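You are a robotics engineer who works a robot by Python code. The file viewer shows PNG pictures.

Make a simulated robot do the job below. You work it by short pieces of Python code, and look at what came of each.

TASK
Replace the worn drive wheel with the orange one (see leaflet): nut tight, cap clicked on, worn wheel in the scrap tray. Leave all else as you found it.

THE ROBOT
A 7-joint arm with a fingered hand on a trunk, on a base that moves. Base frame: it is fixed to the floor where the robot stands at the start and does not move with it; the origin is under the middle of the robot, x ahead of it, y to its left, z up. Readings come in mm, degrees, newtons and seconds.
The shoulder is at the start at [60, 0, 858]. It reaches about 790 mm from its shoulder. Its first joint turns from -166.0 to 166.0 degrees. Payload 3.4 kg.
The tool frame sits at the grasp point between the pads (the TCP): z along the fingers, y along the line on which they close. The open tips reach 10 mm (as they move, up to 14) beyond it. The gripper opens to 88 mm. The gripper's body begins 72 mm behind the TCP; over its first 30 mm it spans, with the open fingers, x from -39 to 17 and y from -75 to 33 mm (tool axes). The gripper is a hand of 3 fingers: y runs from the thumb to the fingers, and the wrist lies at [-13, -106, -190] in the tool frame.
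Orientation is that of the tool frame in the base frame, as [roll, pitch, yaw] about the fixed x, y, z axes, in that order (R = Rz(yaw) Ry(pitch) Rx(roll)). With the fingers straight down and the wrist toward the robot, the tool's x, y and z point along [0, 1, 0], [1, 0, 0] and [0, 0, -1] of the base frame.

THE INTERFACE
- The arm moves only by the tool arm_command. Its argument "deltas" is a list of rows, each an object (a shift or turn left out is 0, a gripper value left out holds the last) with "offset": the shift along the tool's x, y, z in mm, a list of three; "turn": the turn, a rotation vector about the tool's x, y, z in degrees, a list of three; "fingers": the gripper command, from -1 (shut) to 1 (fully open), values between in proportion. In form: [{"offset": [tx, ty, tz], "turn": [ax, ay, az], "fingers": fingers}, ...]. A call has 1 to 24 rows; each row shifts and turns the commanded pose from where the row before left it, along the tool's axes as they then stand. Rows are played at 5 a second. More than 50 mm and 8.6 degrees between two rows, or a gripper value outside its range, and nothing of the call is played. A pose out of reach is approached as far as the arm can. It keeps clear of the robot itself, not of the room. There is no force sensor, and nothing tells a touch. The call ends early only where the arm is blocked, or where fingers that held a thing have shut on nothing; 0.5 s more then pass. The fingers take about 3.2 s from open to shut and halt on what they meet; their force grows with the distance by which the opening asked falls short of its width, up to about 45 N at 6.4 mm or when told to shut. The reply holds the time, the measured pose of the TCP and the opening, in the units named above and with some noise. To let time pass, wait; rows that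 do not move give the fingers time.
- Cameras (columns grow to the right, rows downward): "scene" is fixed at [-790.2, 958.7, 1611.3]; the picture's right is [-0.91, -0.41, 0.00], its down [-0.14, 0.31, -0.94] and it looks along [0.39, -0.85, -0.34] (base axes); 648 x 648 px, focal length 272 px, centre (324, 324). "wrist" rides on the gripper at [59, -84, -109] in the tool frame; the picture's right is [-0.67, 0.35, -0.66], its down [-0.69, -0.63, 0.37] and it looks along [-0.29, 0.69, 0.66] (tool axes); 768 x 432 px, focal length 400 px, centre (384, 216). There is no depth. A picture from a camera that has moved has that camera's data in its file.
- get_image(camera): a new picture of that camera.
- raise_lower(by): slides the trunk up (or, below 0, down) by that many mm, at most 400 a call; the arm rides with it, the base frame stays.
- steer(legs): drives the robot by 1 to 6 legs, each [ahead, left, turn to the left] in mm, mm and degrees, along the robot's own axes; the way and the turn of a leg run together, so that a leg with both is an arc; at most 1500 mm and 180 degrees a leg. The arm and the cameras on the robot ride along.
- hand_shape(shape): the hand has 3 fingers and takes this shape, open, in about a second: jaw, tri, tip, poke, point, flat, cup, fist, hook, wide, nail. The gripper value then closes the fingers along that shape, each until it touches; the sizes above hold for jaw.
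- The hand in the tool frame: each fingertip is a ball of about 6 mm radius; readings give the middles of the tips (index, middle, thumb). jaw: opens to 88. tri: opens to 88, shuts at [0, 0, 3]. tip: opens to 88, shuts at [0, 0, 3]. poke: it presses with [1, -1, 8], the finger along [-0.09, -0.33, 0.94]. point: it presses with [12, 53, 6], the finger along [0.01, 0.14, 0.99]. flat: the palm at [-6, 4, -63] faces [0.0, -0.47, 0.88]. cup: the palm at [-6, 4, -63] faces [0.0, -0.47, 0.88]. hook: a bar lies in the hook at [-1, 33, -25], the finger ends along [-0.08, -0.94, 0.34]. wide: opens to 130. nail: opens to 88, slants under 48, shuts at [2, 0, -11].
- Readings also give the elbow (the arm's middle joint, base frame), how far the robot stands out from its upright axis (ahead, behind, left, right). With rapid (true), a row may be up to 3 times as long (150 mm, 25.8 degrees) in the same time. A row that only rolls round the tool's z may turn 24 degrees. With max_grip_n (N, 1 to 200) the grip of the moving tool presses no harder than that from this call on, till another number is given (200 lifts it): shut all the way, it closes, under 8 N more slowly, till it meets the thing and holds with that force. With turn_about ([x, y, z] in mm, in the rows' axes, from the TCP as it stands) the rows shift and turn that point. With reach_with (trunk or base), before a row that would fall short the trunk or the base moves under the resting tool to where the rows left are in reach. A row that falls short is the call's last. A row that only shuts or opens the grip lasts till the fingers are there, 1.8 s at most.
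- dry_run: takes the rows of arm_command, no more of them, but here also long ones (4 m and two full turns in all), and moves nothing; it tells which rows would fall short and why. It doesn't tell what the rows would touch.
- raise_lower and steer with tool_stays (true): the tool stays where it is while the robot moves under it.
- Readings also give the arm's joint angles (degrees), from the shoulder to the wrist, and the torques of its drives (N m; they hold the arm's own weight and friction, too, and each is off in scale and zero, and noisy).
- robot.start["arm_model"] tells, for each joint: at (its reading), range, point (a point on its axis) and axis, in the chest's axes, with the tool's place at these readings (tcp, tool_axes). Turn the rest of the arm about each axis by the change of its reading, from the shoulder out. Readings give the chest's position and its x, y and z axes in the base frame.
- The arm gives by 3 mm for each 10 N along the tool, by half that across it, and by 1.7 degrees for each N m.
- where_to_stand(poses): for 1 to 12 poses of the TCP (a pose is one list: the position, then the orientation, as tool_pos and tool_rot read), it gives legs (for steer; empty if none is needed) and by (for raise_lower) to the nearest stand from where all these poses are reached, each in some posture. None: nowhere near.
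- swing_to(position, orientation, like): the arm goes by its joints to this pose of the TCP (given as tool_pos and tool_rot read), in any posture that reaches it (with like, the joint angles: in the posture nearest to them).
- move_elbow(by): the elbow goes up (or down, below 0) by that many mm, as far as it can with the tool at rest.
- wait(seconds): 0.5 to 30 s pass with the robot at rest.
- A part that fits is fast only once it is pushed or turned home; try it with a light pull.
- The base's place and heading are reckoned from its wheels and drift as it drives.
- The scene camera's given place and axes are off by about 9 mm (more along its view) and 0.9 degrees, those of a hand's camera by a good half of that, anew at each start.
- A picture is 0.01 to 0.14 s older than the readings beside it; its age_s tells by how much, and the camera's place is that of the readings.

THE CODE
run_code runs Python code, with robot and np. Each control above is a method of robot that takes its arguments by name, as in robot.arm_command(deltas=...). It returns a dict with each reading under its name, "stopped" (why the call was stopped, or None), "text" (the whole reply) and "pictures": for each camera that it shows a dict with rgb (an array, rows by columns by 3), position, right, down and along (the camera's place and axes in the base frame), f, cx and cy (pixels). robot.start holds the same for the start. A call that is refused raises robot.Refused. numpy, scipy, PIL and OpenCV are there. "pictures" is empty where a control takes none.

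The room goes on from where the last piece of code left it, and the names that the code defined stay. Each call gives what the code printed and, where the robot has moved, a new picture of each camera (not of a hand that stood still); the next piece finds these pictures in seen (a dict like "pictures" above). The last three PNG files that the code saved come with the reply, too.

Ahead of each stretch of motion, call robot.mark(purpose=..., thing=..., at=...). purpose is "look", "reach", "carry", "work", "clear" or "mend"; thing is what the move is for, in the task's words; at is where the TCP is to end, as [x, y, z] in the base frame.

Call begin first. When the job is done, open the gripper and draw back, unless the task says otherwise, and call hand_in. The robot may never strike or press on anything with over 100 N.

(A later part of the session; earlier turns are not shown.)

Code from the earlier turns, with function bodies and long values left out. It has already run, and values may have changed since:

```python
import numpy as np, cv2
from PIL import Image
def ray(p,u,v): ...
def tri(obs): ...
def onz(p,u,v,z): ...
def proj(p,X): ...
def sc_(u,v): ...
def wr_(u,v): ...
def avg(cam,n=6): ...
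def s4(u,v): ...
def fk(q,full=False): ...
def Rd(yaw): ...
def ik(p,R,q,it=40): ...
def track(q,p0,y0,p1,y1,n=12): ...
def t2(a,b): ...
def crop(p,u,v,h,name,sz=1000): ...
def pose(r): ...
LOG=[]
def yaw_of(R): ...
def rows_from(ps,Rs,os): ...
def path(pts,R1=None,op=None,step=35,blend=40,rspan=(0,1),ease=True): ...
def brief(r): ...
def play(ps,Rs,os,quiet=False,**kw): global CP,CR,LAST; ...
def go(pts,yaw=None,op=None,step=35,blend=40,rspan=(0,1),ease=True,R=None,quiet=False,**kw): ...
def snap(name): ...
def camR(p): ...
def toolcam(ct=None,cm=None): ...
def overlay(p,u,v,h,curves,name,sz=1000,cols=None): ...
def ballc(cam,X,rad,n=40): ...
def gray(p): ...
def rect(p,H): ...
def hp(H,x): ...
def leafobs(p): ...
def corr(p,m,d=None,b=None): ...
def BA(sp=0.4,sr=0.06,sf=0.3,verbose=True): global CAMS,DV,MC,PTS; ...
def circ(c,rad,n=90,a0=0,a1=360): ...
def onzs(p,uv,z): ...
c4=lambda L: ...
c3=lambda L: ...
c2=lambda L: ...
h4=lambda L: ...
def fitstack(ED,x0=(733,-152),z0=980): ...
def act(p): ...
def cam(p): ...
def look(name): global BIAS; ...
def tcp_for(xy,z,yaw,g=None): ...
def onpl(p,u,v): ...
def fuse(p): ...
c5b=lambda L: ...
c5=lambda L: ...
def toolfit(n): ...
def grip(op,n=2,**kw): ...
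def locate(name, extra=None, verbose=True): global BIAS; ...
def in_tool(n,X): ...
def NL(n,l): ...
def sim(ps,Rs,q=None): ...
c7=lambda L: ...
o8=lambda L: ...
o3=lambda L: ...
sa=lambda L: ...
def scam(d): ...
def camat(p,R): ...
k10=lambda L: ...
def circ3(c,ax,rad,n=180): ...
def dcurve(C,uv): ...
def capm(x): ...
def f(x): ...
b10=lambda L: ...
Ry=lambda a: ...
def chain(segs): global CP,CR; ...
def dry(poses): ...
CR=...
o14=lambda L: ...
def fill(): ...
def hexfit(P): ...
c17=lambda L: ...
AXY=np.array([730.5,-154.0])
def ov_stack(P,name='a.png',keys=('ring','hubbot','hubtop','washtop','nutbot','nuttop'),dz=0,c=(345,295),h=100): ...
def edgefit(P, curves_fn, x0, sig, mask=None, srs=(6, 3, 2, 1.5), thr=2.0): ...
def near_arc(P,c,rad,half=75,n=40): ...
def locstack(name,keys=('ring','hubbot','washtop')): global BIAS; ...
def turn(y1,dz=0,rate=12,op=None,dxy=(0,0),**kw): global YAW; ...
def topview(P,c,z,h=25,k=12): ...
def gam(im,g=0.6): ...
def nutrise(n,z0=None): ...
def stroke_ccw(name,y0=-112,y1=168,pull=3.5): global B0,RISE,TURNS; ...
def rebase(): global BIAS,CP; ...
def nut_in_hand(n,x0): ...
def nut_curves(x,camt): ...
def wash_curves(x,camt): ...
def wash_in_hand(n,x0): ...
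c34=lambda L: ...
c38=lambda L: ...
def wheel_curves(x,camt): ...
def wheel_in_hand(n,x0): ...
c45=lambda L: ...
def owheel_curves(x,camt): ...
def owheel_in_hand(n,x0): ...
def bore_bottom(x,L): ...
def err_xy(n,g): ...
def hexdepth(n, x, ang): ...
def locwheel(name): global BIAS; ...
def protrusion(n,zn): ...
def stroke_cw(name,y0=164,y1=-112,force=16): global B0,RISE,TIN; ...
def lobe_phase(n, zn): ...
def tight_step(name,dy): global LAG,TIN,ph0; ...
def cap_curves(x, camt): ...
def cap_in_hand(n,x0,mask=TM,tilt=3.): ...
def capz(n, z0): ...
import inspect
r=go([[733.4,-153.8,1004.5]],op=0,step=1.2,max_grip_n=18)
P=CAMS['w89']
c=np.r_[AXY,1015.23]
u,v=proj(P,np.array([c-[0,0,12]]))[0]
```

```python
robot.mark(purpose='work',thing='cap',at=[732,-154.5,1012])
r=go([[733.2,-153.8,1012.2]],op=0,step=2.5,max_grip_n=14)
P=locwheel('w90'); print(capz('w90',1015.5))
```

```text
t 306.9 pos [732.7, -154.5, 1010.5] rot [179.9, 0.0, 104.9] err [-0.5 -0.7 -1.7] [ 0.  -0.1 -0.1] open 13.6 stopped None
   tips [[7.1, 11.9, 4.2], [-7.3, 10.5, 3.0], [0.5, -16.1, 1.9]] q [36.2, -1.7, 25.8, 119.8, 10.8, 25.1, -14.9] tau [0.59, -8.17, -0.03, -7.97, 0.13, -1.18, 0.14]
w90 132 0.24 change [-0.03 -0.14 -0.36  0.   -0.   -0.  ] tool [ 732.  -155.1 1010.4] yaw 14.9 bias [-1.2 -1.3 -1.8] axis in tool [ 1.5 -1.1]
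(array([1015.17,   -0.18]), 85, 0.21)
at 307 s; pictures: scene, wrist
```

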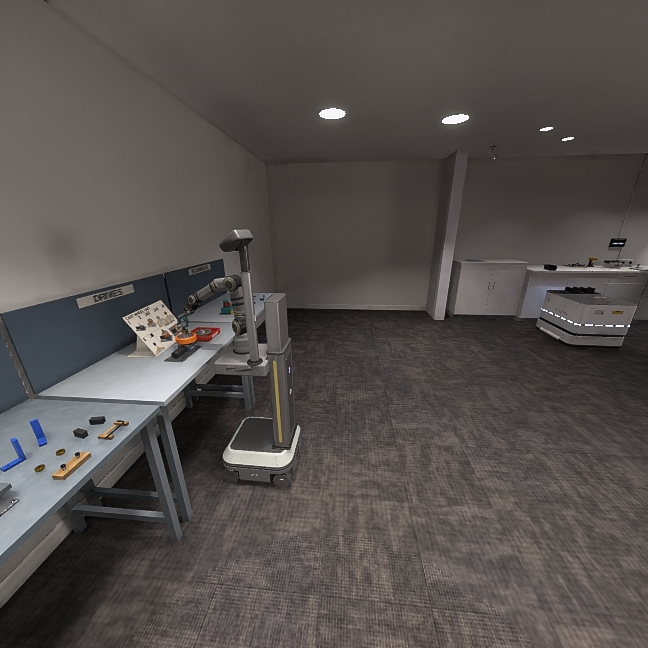

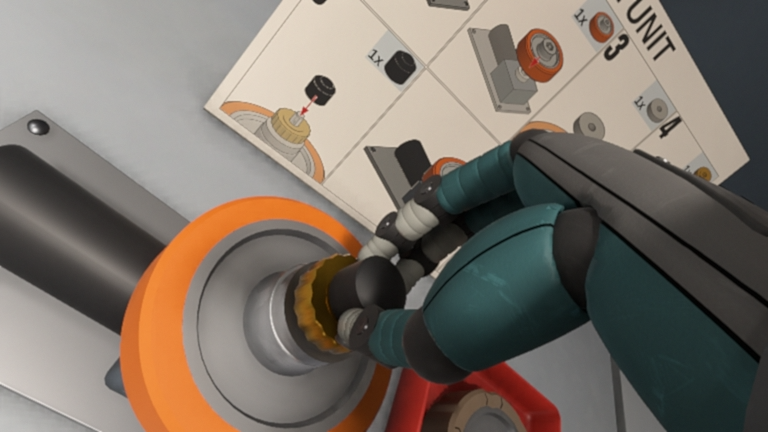

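```python
robot.mark(purpose='clear',thing='cap',at=[660,-180,1120])
print(dry([(np.array([733.,-154,1060]),Rd(15)),(np.array([660.,-180,1120]),Rd(15))]))
r=play([np.array([733.0,-153.8,1011.2])]*4,[CR.copy()]*4,[45]*4,max_grip_n=14)
if r['opening']>35 and not r['stopped']:
    r=go([[733,-154,1075],[660,-180,1120]],op=60,step=25,blend=30)
```

```text
every row is in reach
fingertips at the last pose, as now bent (base frame): [[668.0, -170.0, 1116.0], [671.0, -185.0, 1117.0], [643.0, -184.0, 1118.0]]
t 308.3 pos [732.0, -153.3, 1010.5] rot [179.9, 0.1, 104.9] err [-1.   0.5 -0.7] [-0.1 -0.1 -0.1] open 43.2 stopped None
   tips [[7.0, 27.6, 3.5], [-8.5, 29.1, 4.1], [-0.1, -30.4, 3.3]] q [36.2, -1.5, 25.9, 119.7, 10.3, 25.1, -14.3] tau [0.41, -6.12, 0.25, -5.68, 0.05, -0.42, 0.09]
t 310.2 pos [658.5, -179.3, 1120.1] rot [179.8, 0.1, 104.9] err [-1.5  0.7  0.1] [-0.  -0.2 -0.1] open 61.2 stopped None
   tips [[6.8, 36.1, 3.8], [-7.1, 35.6, 3.6], [-0.4, -36.8, 1.8]] q [38.2, -24.9, 18.6, 119.5, 22.1, 49.4, -24.2] tau [0.54, -1.9, -0.61, -6.22, 0.08, -0.32, 0.13]
at 310 s; pictures: scene, wrist
```

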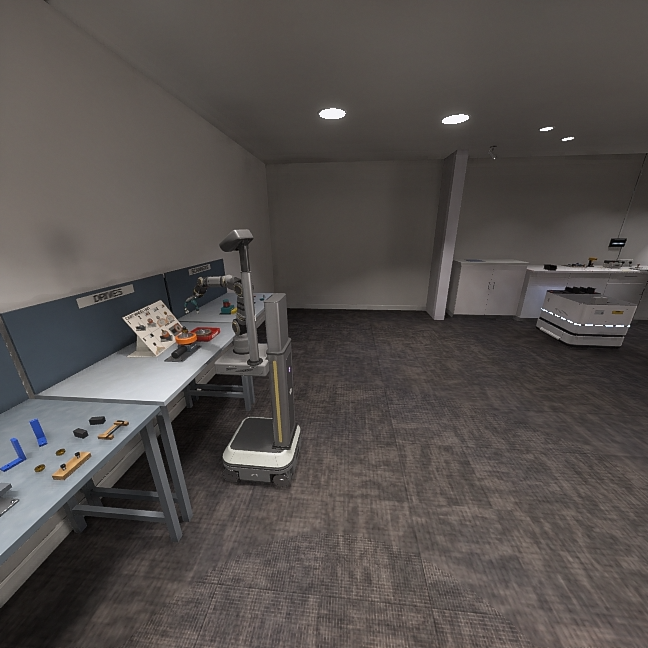

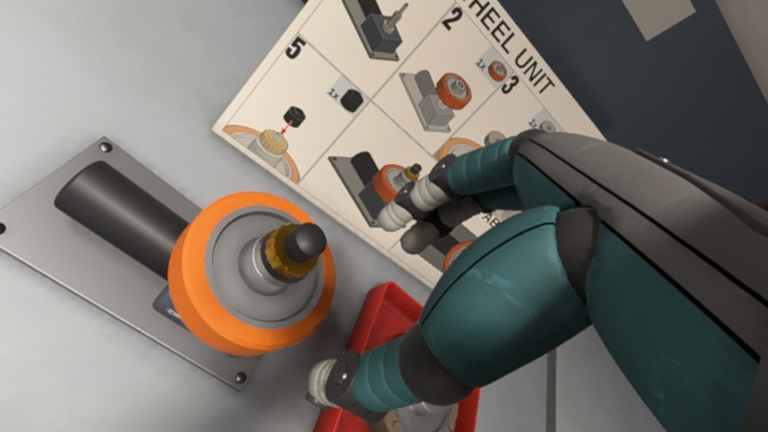

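```python
P=locwheel('w91'); print(capz('w91',1015.3))
u,v=proj(P,np.array([[*AXY,995]]))[0]
overlay(P,u,v,60,[],'a.png',900)
Image.fromarray(robot.get_image(camera='scene')['pictures']['scene']['rgb']).crop((110,260,260,380)).resize((1050,840),Image.BICUBIC).save('b.png')
Image.fromarray(robot.start['pictures']['scene']['rgb']).crop((110,260,260,380)).resize((1050,840),Image.BICUBIC).save('c.png')
```

```text
w91 162 0.0 change [ 0.13  0.3  -0.73  0.   -0.    0.  ] tool [ 658.9 -178.6 1119.8] yaw 14.9 bias [-1.1  1.4 -0.2] axis in tool [ 5.4 75.5]
(array([1014.85,   -0.14]), 155, 0.25)
a.png origin 236 188 scale 7.5
at 310 s; pictures: a.png, b.png, c.png
```

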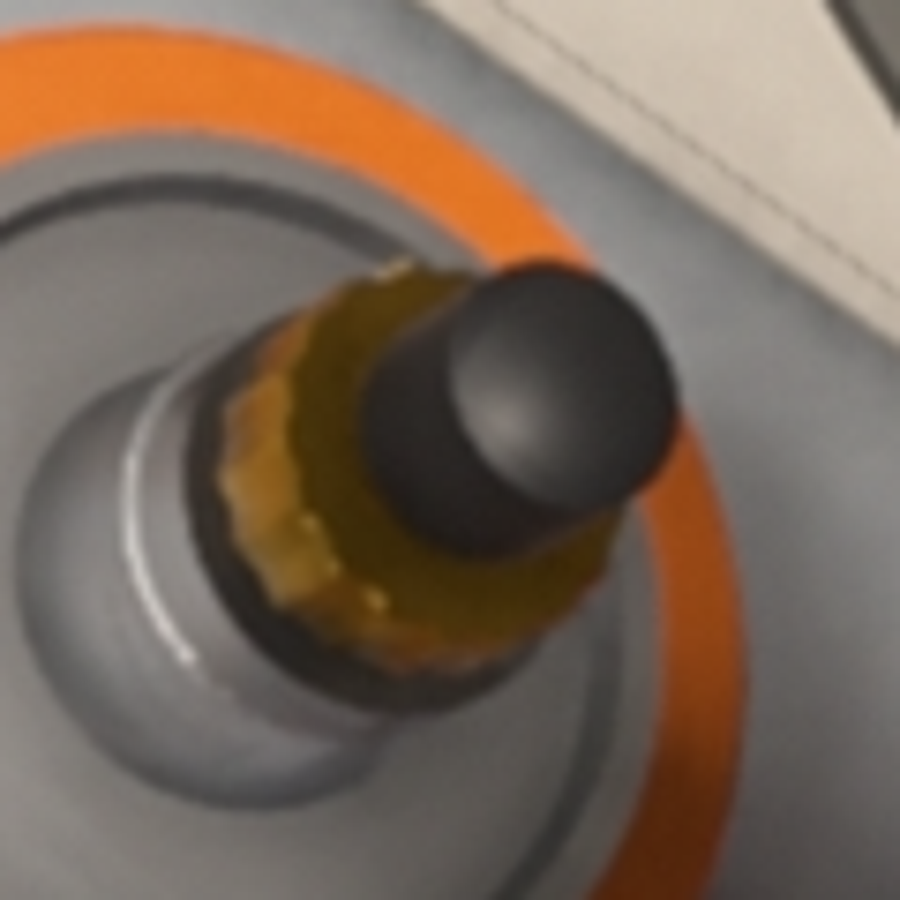

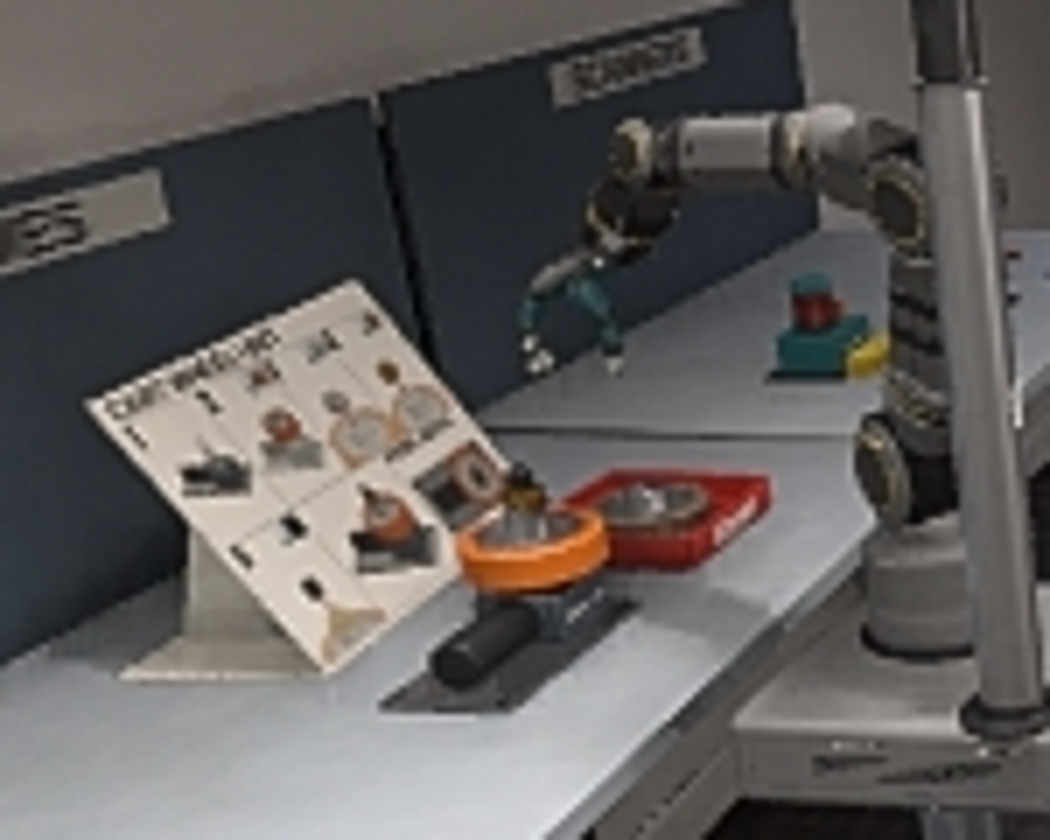

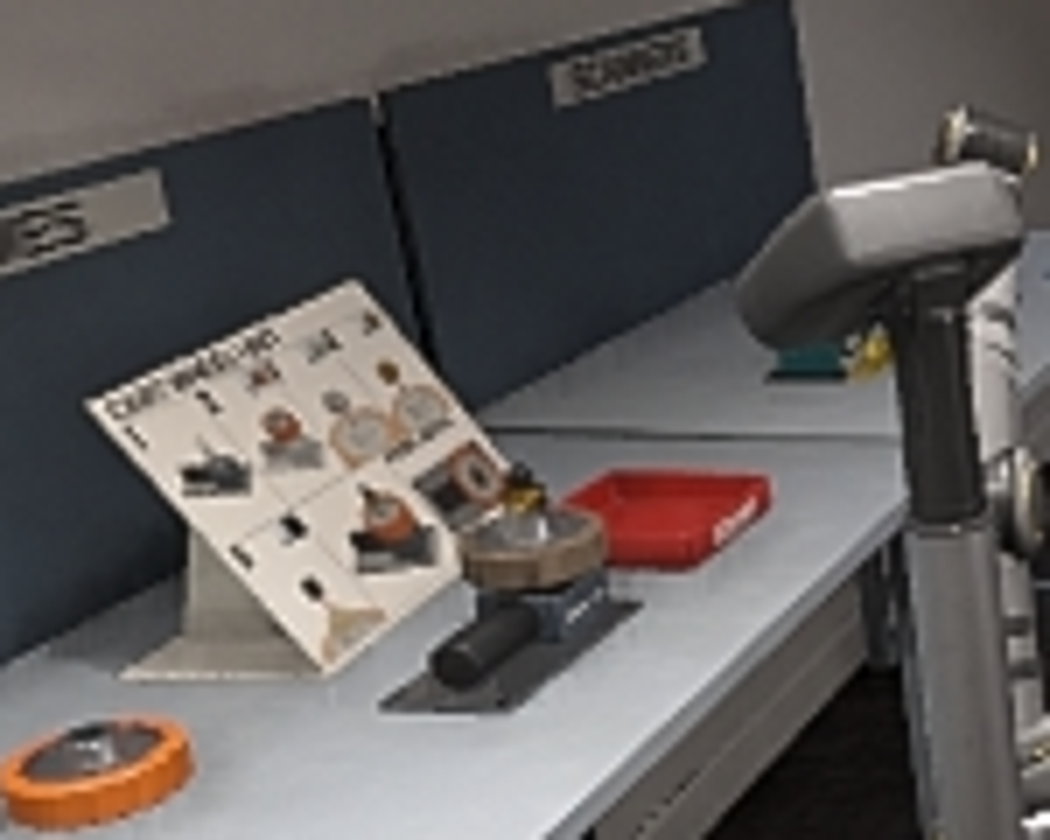

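Request:
hand_in()

```text
Handed in.
```

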